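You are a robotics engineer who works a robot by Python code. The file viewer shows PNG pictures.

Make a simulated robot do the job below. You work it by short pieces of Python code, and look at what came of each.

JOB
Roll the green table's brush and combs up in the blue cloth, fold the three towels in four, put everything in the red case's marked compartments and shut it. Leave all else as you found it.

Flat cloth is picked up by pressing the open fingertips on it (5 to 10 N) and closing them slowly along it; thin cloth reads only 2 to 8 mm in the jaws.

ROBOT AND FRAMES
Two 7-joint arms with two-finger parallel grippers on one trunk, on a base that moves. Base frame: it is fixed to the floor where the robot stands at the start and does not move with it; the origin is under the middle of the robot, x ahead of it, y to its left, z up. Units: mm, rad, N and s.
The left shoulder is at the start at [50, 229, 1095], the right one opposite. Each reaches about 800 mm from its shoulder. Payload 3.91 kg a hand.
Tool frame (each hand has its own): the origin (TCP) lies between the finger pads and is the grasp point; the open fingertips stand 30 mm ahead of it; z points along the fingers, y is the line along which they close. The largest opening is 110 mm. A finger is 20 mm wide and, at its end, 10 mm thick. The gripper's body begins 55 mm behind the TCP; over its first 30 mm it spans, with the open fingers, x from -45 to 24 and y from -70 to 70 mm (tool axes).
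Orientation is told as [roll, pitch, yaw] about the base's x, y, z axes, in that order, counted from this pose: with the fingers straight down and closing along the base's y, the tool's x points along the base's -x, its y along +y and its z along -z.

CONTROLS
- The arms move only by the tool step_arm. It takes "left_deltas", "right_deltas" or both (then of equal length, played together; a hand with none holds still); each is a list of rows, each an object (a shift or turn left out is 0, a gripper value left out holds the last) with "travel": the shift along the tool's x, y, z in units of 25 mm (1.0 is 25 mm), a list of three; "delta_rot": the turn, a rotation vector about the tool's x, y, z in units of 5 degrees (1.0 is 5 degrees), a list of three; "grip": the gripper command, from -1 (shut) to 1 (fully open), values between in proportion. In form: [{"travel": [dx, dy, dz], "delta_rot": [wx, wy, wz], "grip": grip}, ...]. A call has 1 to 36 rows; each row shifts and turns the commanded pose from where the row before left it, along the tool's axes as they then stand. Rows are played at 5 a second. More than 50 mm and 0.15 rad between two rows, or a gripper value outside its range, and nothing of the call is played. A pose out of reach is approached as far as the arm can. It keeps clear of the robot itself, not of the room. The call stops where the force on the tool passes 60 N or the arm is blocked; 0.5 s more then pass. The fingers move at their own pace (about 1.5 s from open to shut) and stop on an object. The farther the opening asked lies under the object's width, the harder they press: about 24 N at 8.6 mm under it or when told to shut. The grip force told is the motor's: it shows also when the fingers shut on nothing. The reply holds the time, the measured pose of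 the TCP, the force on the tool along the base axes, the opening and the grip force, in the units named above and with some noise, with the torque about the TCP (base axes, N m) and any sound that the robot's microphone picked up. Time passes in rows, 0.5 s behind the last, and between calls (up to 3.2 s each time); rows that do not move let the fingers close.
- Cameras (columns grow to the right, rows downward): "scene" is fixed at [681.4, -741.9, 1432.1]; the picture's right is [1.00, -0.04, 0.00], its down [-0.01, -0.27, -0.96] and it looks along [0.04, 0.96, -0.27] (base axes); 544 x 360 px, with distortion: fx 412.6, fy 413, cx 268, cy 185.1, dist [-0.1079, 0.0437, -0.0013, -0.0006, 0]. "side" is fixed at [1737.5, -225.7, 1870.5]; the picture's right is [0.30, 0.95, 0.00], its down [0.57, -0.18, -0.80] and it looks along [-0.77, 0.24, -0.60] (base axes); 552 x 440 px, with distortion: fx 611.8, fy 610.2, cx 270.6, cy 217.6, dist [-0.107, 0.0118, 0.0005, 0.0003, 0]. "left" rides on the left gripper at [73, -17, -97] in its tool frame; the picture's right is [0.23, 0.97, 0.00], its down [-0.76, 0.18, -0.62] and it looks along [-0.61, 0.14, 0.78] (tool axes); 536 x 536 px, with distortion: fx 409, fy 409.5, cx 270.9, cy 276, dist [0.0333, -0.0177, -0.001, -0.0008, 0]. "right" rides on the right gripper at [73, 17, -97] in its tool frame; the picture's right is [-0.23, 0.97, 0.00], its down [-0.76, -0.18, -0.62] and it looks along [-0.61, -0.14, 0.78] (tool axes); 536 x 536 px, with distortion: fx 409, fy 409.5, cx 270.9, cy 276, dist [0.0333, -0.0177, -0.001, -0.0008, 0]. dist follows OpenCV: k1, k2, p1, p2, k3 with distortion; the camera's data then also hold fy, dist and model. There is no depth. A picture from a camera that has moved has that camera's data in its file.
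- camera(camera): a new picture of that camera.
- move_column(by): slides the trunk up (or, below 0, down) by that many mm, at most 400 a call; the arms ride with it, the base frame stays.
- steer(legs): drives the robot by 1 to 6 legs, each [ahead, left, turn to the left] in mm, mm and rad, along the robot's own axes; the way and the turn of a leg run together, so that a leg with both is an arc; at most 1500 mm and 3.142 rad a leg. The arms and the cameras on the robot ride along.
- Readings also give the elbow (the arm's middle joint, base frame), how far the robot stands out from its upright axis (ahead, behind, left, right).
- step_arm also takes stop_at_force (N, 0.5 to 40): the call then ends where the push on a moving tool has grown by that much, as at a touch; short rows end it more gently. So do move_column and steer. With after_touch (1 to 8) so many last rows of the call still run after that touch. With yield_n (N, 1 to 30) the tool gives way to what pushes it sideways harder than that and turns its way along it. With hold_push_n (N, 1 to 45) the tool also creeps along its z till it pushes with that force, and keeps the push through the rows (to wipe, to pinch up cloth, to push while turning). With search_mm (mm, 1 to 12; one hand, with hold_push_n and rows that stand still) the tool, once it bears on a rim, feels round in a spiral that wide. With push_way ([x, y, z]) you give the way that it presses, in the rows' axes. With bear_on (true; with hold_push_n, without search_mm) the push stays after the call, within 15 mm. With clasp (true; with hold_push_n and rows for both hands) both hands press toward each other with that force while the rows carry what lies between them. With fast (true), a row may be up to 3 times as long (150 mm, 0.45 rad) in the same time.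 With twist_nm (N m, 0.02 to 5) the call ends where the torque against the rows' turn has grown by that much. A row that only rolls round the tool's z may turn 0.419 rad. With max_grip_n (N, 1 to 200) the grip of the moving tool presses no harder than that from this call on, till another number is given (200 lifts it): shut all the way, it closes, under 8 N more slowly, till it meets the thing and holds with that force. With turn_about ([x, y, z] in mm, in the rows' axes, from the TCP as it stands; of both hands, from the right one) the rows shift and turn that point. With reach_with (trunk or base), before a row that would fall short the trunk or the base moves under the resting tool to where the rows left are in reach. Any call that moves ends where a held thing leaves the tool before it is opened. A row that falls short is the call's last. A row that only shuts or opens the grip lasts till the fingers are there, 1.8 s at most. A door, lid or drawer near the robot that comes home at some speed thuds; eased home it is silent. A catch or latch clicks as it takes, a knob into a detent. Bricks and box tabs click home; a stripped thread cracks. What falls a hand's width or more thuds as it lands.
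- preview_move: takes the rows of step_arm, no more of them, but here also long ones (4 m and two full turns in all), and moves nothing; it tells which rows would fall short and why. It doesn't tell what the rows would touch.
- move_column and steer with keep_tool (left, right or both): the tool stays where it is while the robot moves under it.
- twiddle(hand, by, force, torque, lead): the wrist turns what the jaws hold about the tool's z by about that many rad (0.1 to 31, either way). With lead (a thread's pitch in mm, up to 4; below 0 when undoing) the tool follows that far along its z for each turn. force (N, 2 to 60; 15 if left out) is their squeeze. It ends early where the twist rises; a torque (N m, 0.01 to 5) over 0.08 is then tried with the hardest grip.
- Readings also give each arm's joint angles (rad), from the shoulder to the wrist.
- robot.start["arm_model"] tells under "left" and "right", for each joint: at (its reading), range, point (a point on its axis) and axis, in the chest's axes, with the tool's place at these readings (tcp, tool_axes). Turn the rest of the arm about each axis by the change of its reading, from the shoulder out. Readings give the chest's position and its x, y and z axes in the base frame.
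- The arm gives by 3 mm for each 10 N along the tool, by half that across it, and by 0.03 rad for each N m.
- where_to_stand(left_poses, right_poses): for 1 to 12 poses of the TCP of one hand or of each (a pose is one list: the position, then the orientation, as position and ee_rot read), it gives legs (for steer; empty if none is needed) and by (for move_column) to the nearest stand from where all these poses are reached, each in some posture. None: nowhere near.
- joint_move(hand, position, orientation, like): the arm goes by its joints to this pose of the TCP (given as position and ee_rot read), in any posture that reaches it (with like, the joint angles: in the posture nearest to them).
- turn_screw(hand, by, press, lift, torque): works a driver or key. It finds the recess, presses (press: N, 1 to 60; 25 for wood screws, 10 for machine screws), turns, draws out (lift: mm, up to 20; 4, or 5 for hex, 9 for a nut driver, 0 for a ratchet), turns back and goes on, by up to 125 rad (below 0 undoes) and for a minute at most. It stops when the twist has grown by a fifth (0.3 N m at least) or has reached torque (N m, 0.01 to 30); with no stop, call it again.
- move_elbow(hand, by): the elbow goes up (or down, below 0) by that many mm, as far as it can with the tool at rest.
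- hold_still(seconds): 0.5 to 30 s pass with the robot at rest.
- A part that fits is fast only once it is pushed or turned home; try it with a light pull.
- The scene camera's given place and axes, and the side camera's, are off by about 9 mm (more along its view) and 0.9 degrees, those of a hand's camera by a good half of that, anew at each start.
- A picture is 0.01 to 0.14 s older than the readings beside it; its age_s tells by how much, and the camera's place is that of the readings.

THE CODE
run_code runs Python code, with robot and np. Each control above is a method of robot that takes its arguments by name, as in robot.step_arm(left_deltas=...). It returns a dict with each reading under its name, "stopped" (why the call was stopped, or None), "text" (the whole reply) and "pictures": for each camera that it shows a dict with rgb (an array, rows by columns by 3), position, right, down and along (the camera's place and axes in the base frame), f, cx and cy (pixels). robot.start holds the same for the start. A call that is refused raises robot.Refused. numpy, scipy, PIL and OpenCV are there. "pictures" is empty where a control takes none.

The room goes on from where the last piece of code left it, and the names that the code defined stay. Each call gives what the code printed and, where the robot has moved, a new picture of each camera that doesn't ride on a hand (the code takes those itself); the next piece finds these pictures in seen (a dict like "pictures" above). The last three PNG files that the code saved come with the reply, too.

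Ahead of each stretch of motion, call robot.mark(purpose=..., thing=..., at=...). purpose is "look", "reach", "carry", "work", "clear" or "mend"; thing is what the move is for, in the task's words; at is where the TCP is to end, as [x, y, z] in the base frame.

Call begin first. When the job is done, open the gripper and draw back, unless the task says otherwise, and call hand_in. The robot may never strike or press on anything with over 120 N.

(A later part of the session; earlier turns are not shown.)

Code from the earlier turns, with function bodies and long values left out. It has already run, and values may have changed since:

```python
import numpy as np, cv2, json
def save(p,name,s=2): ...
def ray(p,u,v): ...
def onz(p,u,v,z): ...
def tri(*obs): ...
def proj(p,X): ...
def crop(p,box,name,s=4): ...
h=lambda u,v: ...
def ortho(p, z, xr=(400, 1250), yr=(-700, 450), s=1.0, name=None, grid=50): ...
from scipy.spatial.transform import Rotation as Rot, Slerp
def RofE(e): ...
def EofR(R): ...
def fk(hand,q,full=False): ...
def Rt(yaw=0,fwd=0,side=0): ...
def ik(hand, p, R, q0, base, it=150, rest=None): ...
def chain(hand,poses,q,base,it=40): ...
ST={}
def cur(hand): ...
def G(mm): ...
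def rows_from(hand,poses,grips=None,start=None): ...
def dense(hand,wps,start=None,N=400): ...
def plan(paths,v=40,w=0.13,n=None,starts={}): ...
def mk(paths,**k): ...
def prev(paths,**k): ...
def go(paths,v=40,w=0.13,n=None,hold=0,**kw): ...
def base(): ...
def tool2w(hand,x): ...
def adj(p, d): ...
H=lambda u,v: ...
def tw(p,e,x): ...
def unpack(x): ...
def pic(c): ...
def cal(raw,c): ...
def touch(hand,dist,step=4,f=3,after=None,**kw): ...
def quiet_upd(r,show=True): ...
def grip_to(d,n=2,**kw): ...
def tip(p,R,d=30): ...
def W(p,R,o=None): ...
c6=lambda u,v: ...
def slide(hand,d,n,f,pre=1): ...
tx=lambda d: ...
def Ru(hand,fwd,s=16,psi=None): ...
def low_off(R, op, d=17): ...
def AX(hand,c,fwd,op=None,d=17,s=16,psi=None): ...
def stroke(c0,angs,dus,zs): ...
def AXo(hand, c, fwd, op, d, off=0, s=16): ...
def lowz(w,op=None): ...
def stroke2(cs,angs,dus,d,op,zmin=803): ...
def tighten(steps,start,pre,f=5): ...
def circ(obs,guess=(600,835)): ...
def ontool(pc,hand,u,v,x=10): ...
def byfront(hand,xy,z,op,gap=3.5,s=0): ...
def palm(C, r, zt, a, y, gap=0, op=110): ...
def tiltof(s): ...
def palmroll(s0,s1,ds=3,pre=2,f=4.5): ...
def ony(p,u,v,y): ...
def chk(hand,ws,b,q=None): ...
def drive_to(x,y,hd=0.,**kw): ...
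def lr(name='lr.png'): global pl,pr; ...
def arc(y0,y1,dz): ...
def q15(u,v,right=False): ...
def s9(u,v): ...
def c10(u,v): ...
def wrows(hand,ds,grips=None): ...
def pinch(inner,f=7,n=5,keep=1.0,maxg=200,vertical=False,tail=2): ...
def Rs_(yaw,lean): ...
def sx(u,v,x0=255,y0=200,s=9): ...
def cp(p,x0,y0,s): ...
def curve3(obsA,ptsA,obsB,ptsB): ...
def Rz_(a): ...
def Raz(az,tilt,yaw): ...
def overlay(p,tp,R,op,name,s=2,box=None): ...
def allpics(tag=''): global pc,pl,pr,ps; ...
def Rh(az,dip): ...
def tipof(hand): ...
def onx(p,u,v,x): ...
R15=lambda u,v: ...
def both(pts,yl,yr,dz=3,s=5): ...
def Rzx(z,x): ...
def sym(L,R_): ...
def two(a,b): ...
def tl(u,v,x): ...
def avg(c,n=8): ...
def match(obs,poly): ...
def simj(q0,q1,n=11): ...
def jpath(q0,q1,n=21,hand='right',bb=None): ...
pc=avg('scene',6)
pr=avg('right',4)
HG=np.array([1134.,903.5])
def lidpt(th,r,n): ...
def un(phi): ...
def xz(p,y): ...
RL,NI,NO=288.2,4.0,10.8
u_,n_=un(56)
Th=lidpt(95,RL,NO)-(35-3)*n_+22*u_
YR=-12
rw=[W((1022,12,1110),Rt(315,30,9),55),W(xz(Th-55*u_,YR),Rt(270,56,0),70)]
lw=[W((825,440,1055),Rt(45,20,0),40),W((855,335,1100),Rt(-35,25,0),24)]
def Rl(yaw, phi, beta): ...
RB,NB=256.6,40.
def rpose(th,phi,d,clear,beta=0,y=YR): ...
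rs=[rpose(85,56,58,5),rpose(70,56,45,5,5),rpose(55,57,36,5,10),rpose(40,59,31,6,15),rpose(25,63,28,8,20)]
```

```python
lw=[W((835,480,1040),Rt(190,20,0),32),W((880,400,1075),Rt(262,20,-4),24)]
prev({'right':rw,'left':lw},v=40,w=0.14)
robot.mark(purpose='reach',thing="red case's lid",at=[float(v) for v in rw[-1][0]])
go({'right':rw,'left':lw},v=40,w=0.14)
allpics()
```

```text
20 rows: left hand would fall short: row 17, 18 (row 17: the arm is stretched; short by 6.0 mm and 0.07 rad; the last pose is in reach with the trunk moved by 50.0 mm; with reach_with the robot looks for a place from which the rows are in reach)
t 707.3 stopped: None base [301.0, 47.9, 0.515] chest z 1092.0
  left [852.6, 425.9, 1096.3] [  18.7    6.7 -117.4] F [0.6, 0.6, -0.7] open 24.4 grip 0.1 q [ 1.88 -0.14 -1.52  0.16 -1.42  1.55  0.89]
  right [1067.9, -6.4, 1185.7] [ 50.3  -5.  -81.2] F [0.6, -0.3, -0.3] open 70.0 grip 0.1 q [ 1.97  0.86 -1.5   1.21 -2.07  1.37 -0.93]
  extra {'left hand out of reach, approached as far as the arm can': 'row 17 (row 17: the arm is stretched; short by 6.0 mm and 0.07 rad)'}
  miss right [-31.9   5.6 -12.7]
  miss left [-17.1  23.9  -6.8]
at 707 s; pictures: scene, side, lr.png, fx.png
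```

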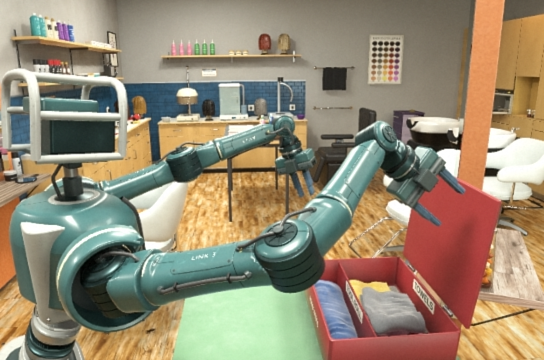

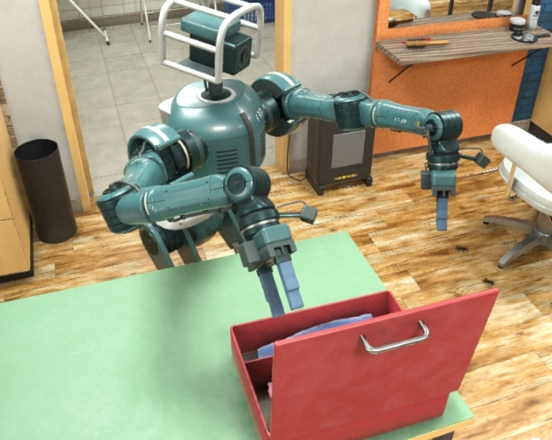

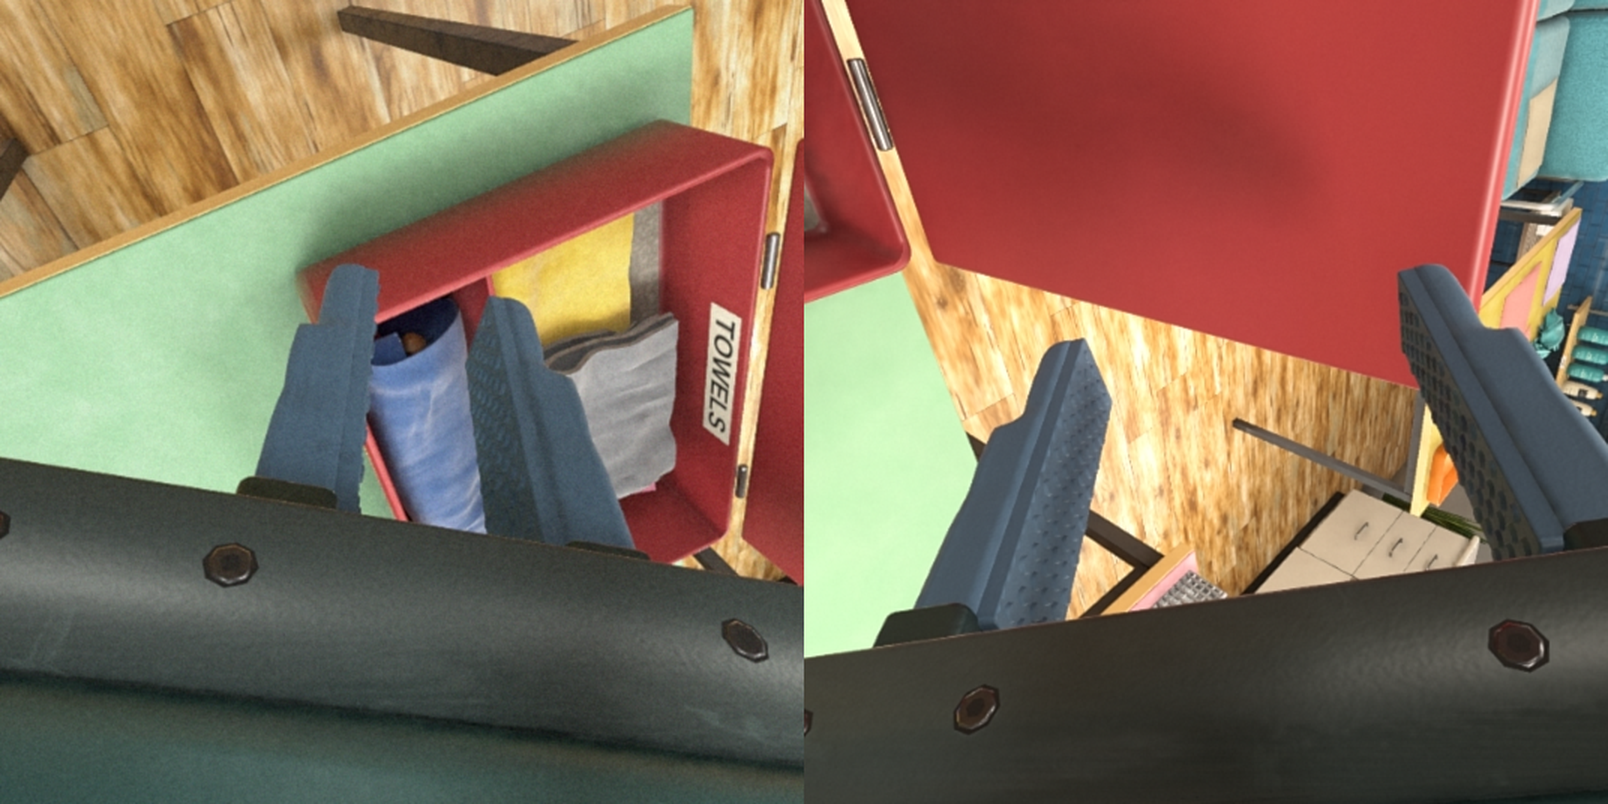

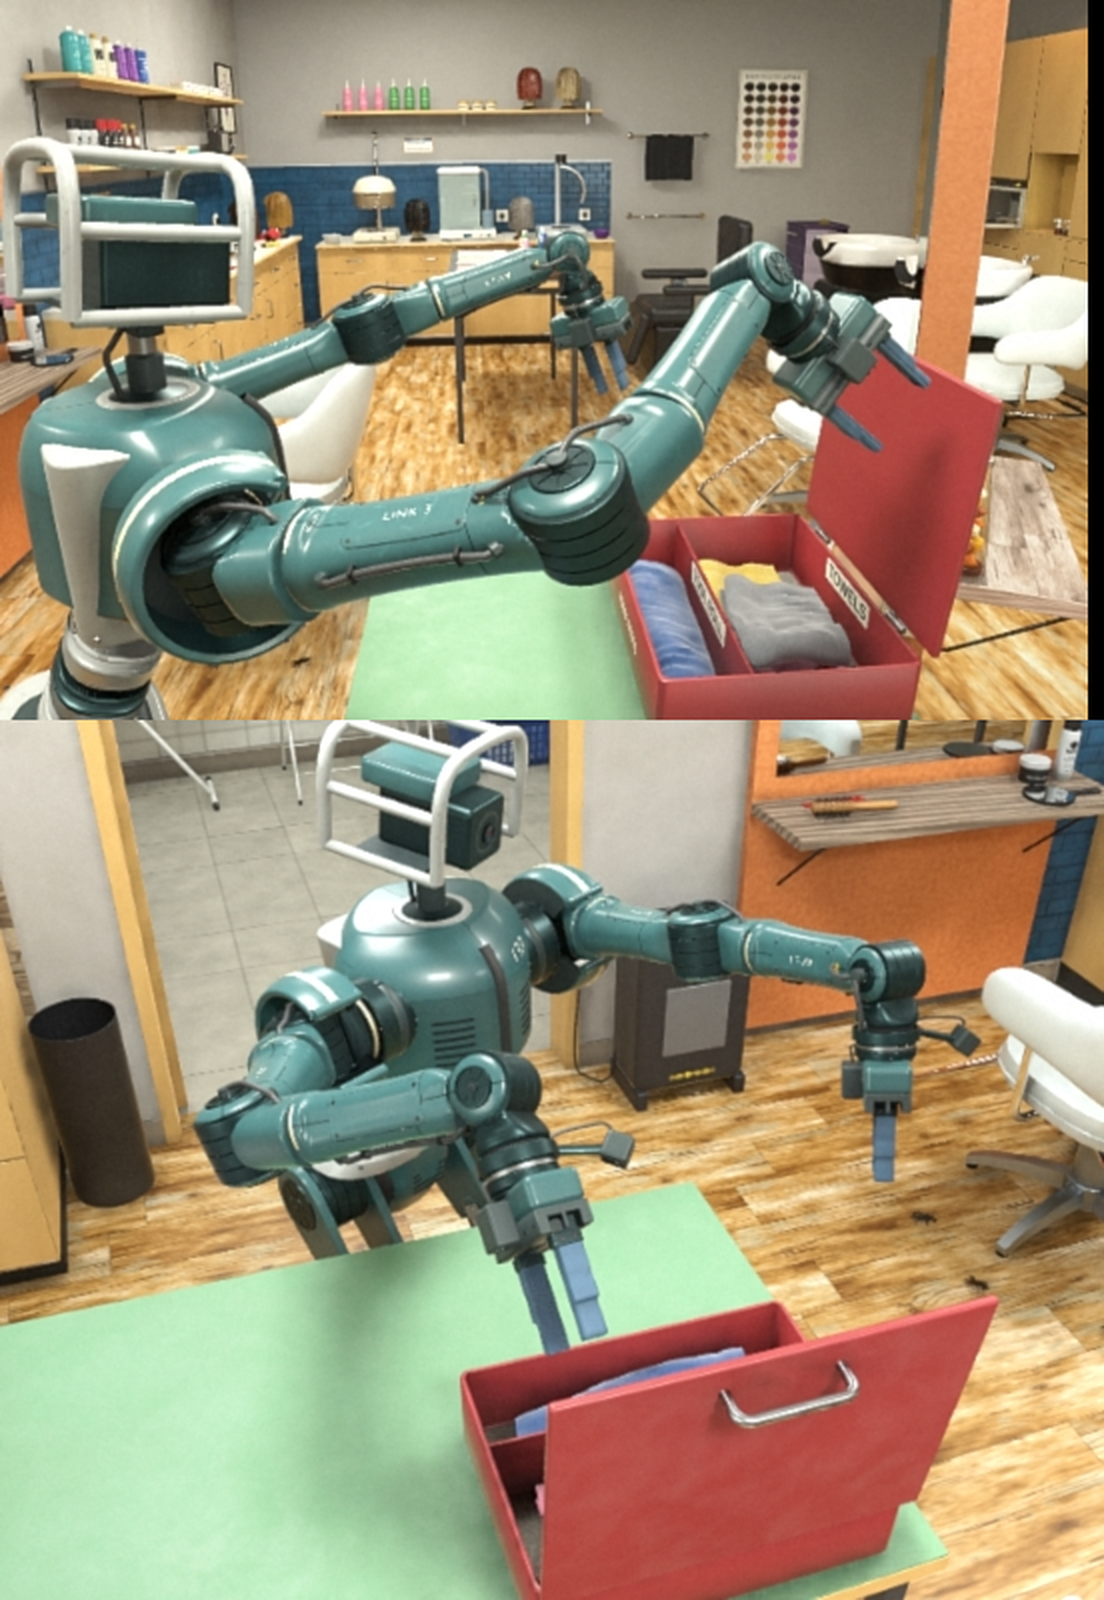

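```python
pl=avg('left',6)
crop(pl,(230,120,480,370),'a.png',5)
# lid's top inner edge in the right camera: intersect rays with the plane x=1163
for uv in ((1530,20),(1505,150),(1478,290)):
    print(onx(*R15(*uv),1163).round(1))
print(onx(*R15(935,262),1141).round(1))
for X in ((1163,-47,1190),(1163,0,1190),(1163,50,1190),(1170,0,1189.7),(1170,50,1189.7)):
    uv=proj(pr,np.array([X],float))[0];print(X,((uv+.17)*1.5+[804,0]).round())
```

```text
[1163.    50.9 1194.3]
[1163.    23.9 1194.4]
[1163.   -13.  1194.6]
[1141.   -52.5  912. ]
(1163, -47, 1190) [1444.  387.]
(1163, 0, 1190) [1470.  242.]
(1163, 50, 1190) [1509.   25.]
(1170, 0, 1189.7) [1479.  234.]
(1170, 50, 1189.7) [1518.   22.]
at 707 s; pictures: a.png
```

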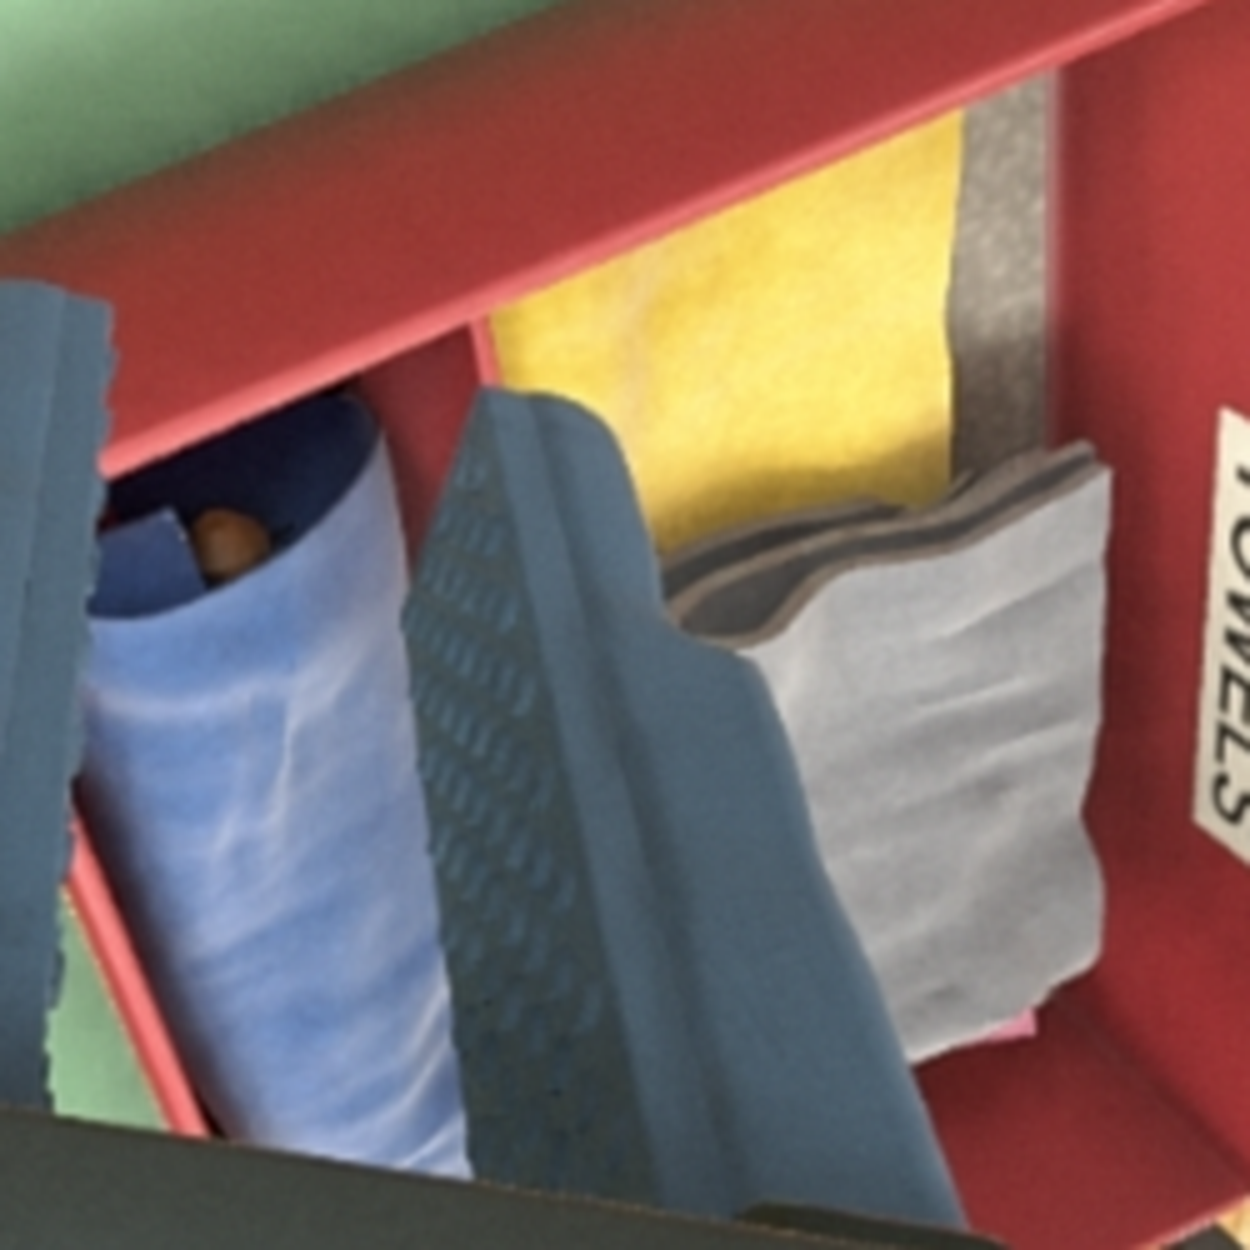

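```python
HG=np.array([1134.,906.])
u_,n_=un(56);Th=lidpt(95,RL,NO)-(35-3)*n_+22*u_;print(Th)
rw=[W(xz(Th-50*u_+2*n_,YR),Rt(270,56,0),70),W(xz(Th,YR),Rt(270,56,0),70)]
lw=[W((850,370,1095),Rl(260,30,-8)),W((845,310,1110),Rl(270,38,-14))]
r=prev({'right':rw,'left':lw},v=22,w=0.1)
if 'every row' in r['text']:
    robot.mark(purpose='reach',thing="red case's lid",at=[float(v) for v in rw[-1][0]])
    go({'right':rw,'left':lw},v=22,w=0.1,hold=2)
    print(ST['right_mean force'])
allpics()
crop(pc,(400,130,530,260),'b.png',8)
```

```text
[1170.22184148 1153.33058377]
8 rows: every row is in reach
t 709.3 stopped: None base [301.0, 47.9, 0.515] chest z 1092.8
  left [826.8, 317.1, 1133.6] [ 38.8 -11.2 -98.4] F [1.0, 0.8, -1.6] open 24.4 grip 0.0 q [ 1.83  0.27 -1.37  1.2  -1.48  1.21  1.95]
  right [1144.5, -11.5, 1171.4] [ 56.2   0.2 -89.9] F [1.0, -0.4, 2.2] open 70.6 grip 1.3 q [ 1.88  0.7  -1.51  0.84 -2.17  1.14 -0.88]
  extra {'left_mean force': [1.01, 0.6, -1.5], 'right_mean force': [0.84, -0.28, 1.43]}
  miss right [-0.9  0.5  1.3]
  miss left [-0.3 -0.2  0.7]
[0.84, -0.28, 1.43]
at 709 s; pictures: scene, side, lr.png, fx.png, b.png
```

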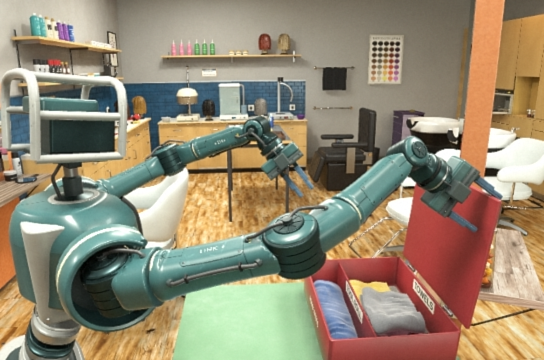

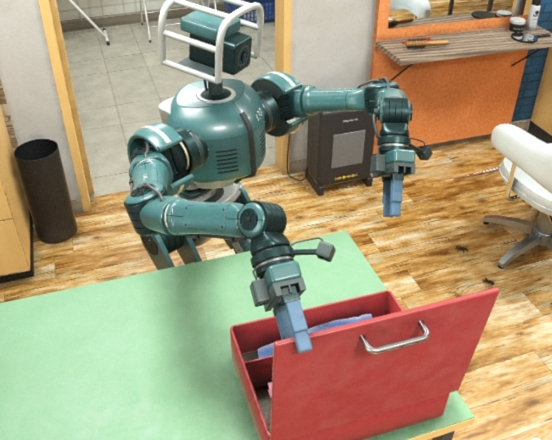

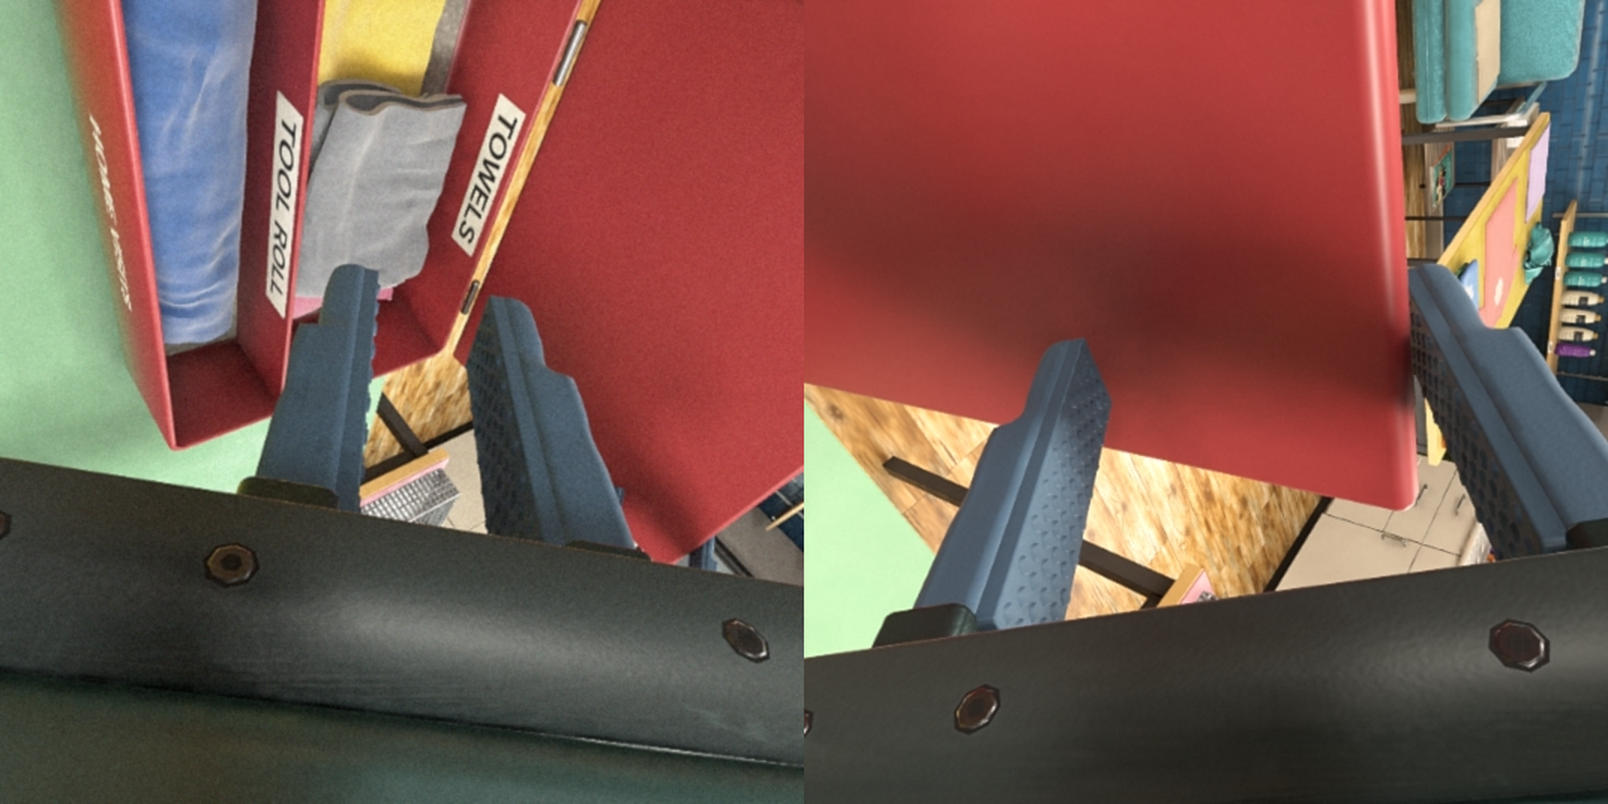

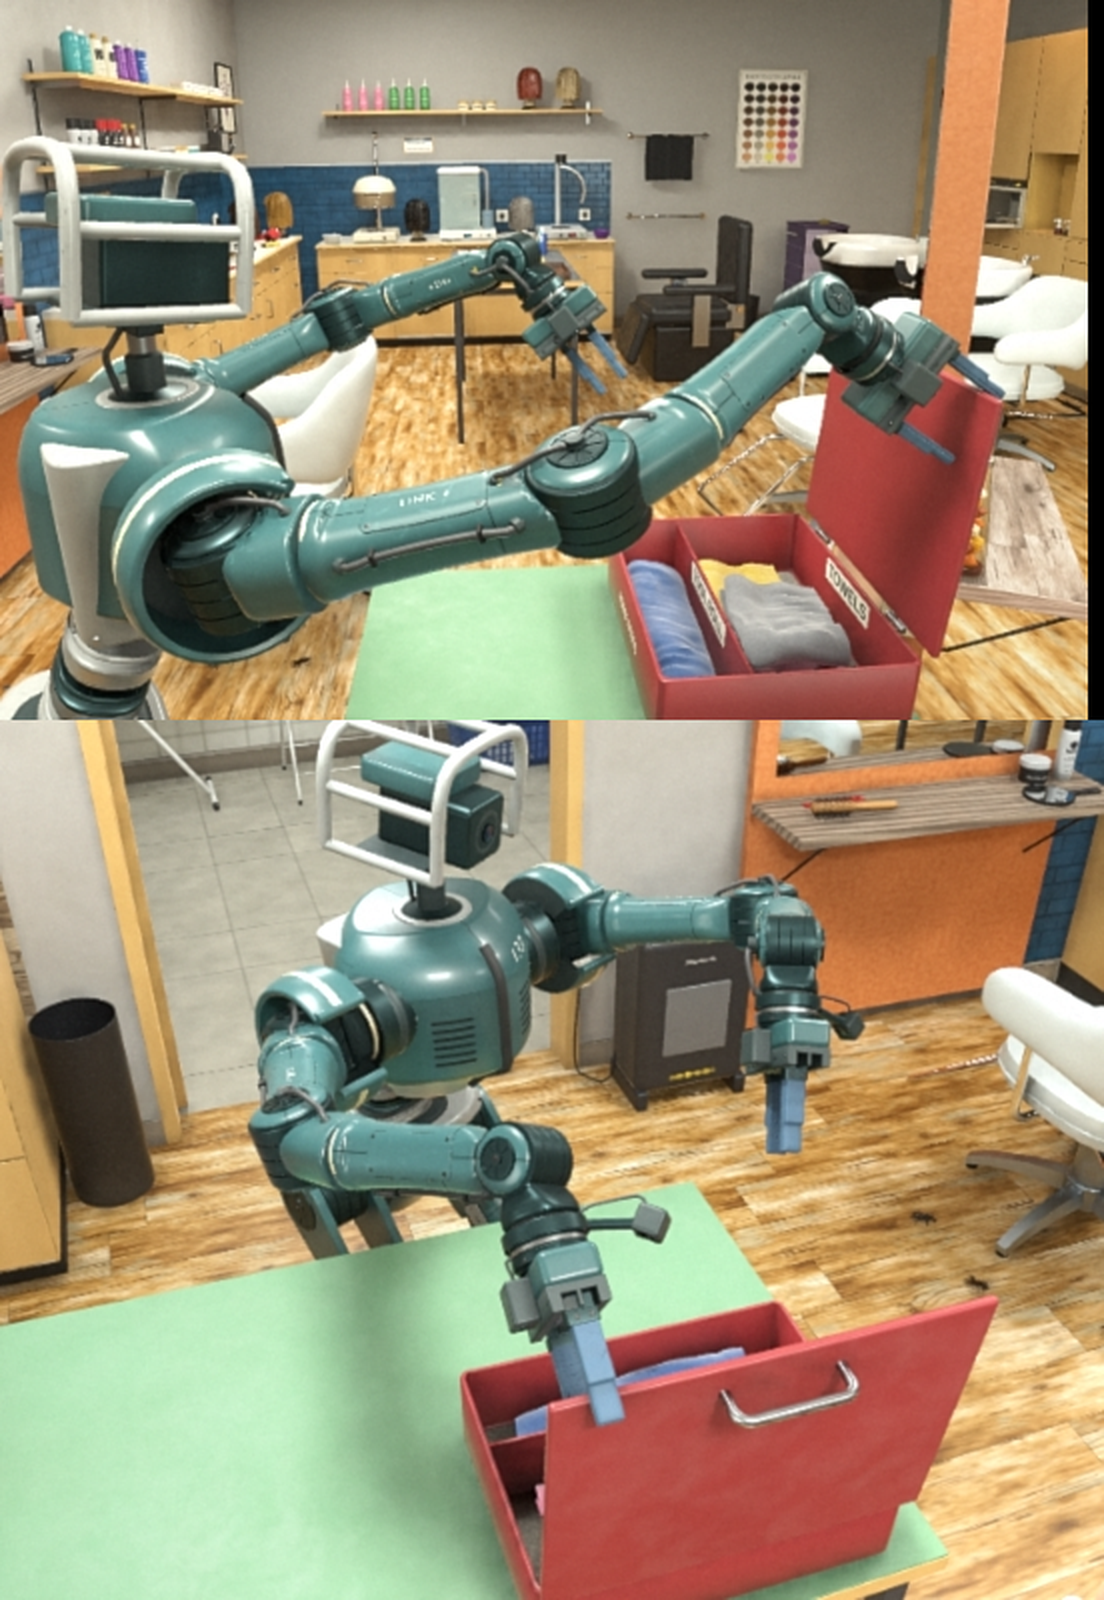

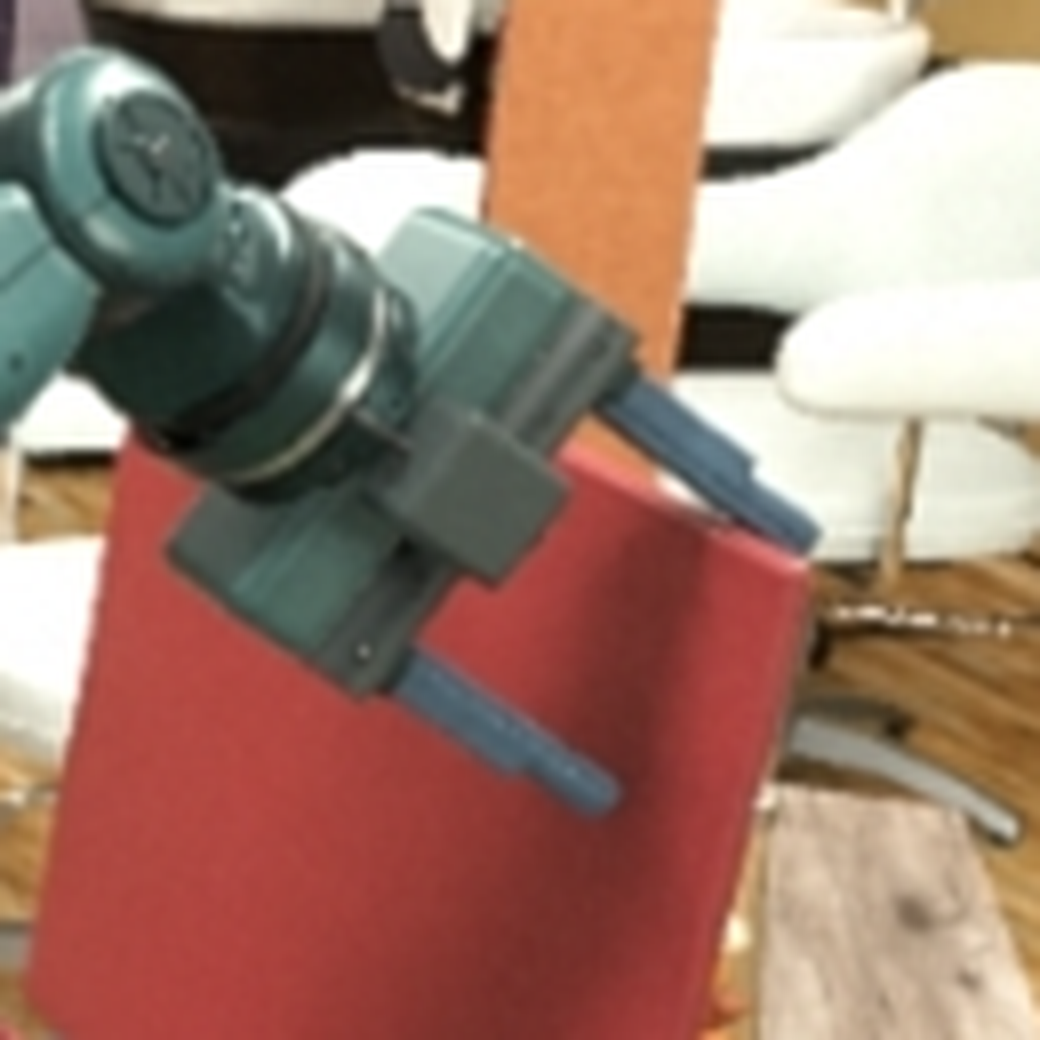

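```python
HG=np.array([1135.,906.]);RL=291.
def rp(th,phi,s,g,beta=0,y=YR):
    u,n=un(phi);al=np.radians(th-(90-phi));t=7
    o=(g+t+s*max(np.sin(al),0))/np.cos(al)
    T=lidpt(th,RL,NO)-n*o/2+s*u
    return W(xz(T,y),Rl(270,phi,beta),o)
print(rp(95,56,21,8)[0].round(1),rp(95,56,21,8)[2],cur('right')[0])
rs=[rp(92,56,23,8),rp(89,56,23,7),rp(85,56,24,6),rp(80,56,24,6,1),rp(75,56,25,6,3),rp(70,56,25,6,5)]
print([round(w[2]) for w in rs])
robot.mark(purpose='work',thing="red case's lid",at=[float(v) for v in rs[-1][0]])
go({'right':rs},v=11,w=0.1,hold=2)
allpics()
crop(pc,(380,130,530,340),'b.png',6)
```

```text
[1144.4  -12.  1171.5] 68.8249829551096 [1144.5  -11.5 1171.4]
[65, 57, 50, 44, 39, 34]
t 712.2 stopped: None base [301.0, 47.9, 0.515] chest z 1092.8
  left [827.0, 317.1, 1133.5] [ 38.8 -11.2 -98.5] F [1.0, 0.9, -1.5] open 24.4 grip 0.1 q [ 1.83  0.27 -1.37  1.2  -1.48  1.22  1.95]
  right [1032.4, -14.6, 1171.6] [ 56.1   2.7 -86.1] F [0.0, -0.4, -0.3] open 33.9 grip 0.4 q [ 1.92  1.01 -1.48  1.53 -2.17  1.36 -0.62]
  extra {'left_mean force': [0.94, 0.9, -1.52], 'right_mean force': [0.23, -0.29, -0.35]}
  miss right [ 0.4  0.  -0.1]
at 712 s; pictures: scene, side, lr.png, fx.png, b.png
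```

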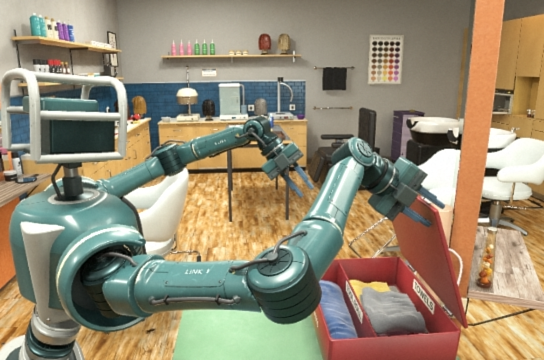

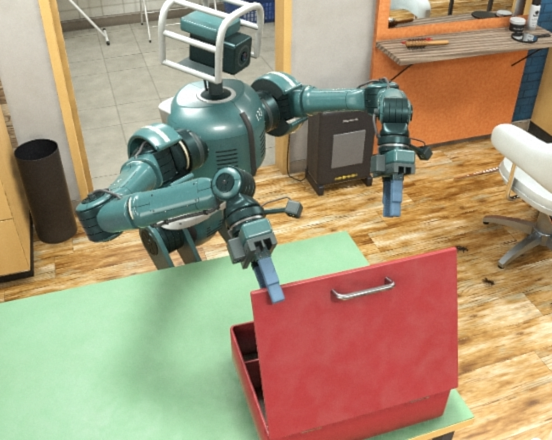

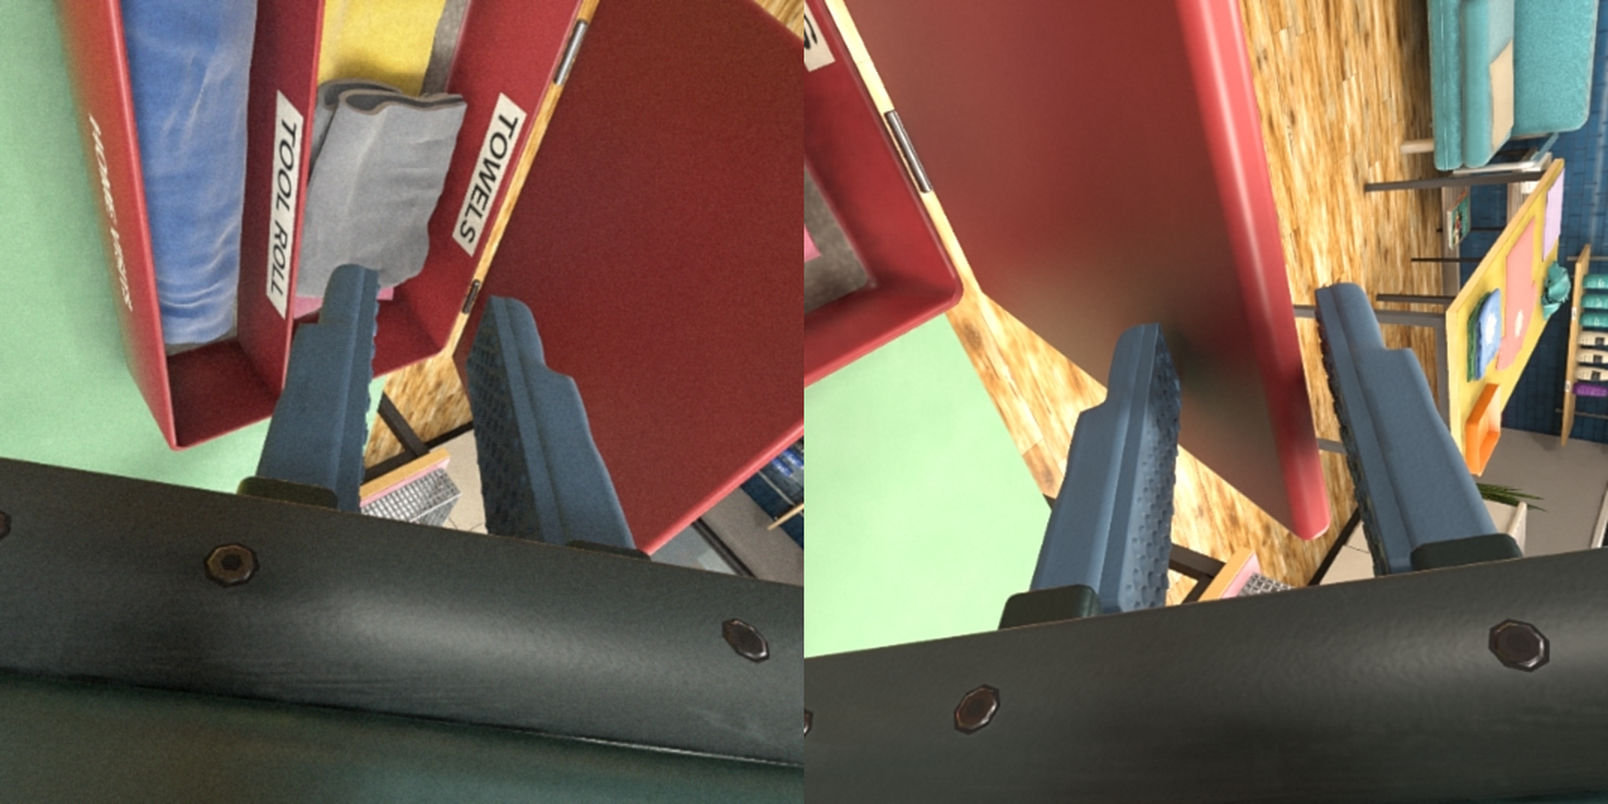

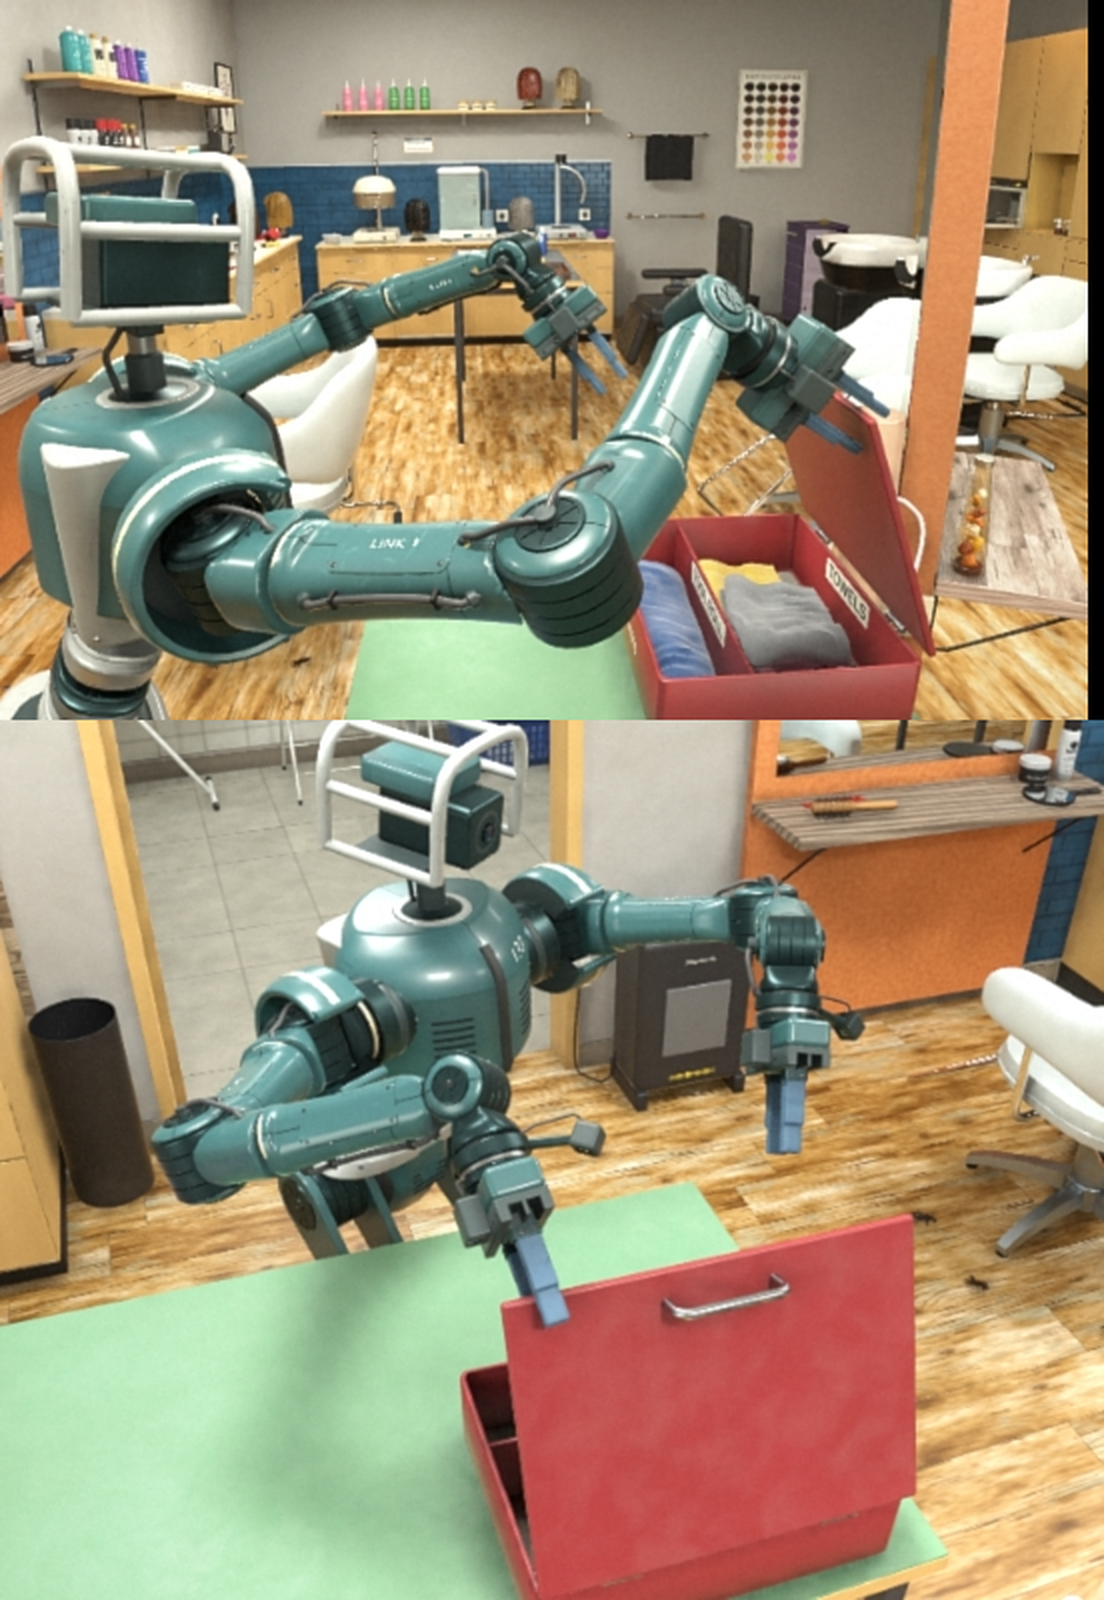

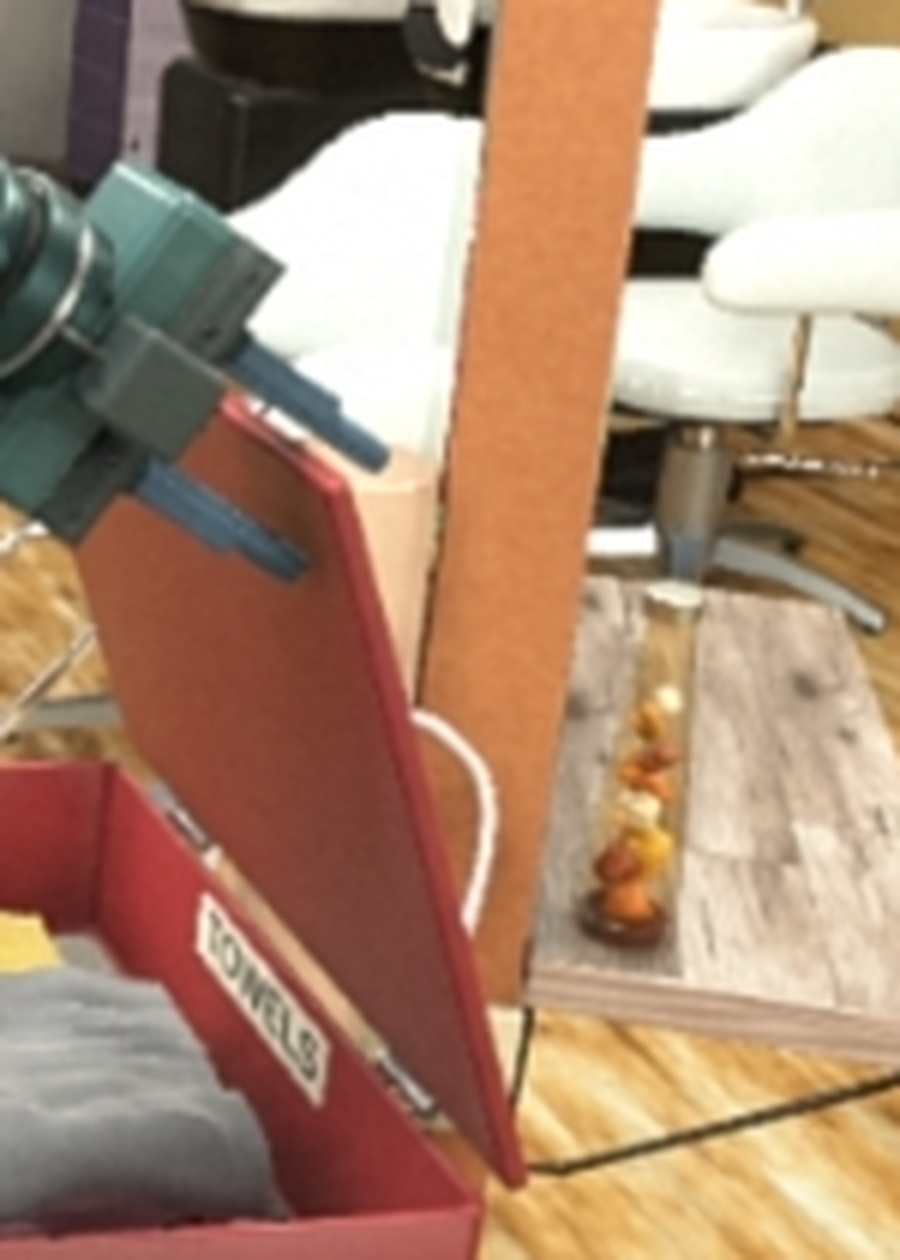

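```python
def rq(th,phi,d,o,beta=0,y=YR):
    u,n=un(phi);al=np.radians(th-(90-phi))
    T=lidpt(th,RL-d,NI)+n*(o/2+min(d*np.sin(al),0))
    return W(xz(T,y),Rl(270,phi,beta),o)
print(rq(69,56,40,34,5)[0].round(1),cur('right')[0])
HL=np.array([1134.,904.])
def lbar(th,r=256.6,n=40.): return lidpt(th,r,n)-HG+HL
u,n=un(46)
rs=[rq(60,56,38,30,9),rq(51,57,36,26,14),rq(42,59,34,24,19),rq(33,61,33,24,24),rq(25,64,32,24,28)]
pre=lbar(25)-65*u
p0=tipof('left');p1=xz(pre,166)
ls=[W(p0+(p1-p0)*f,Rl(270,38+8*f,-14-4*f)) for f in (0.15,0.38,0.62,0.84,1.0)]
print(p1)
r=prev({'right':rs,'left':ls},v=17,w=0.1)
if 'every row' in r['text']:
    robot.mark(purpose='work',thing="red case's lid",at=[float(v) for v in rs[-1][0]])
    go({'right':rs,'left':ls},v=17,w=0.1,hold=2)
allpics()
```

```text
[1033.5  -14.6 1172.6] [1032.4  -14.6 1171.6]
[ 871.58906529  166.         1093.84895152]
13 rows: every row is in reach
t 715.3 stopped: None base [301.0, 47.9, 0.515] chest z 1093.2
  left [851.5, 174.8, 1112.4] [  47.4  -12.1 -103.3] F [1.2, 0.9, -1.7] open 24.4 grip 0.0 q [ 1.81  0.05 -1.42  1.28 -1.67  0.99  2.23]
  right [882.3, -25.8, 1041.2] [ 66.2  12.  -64.4] F [0.1, -0.1, -1.5] open 23.5 grip 0.2 q [ 1.66  1.6  -1.57  2.33 -2.44  0.84 -0.28]
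  extra {'left_mean force': [1.25, 0.88, -1.71], 'right_mean force': [0.59, 0.1, -1.85]}
  miss right [-0.9  0.3  0.2]
  miss left [ 0.4 -0.5 -1.3]
at 715 s; pictures: scene, side, lr.png, fx.png
```

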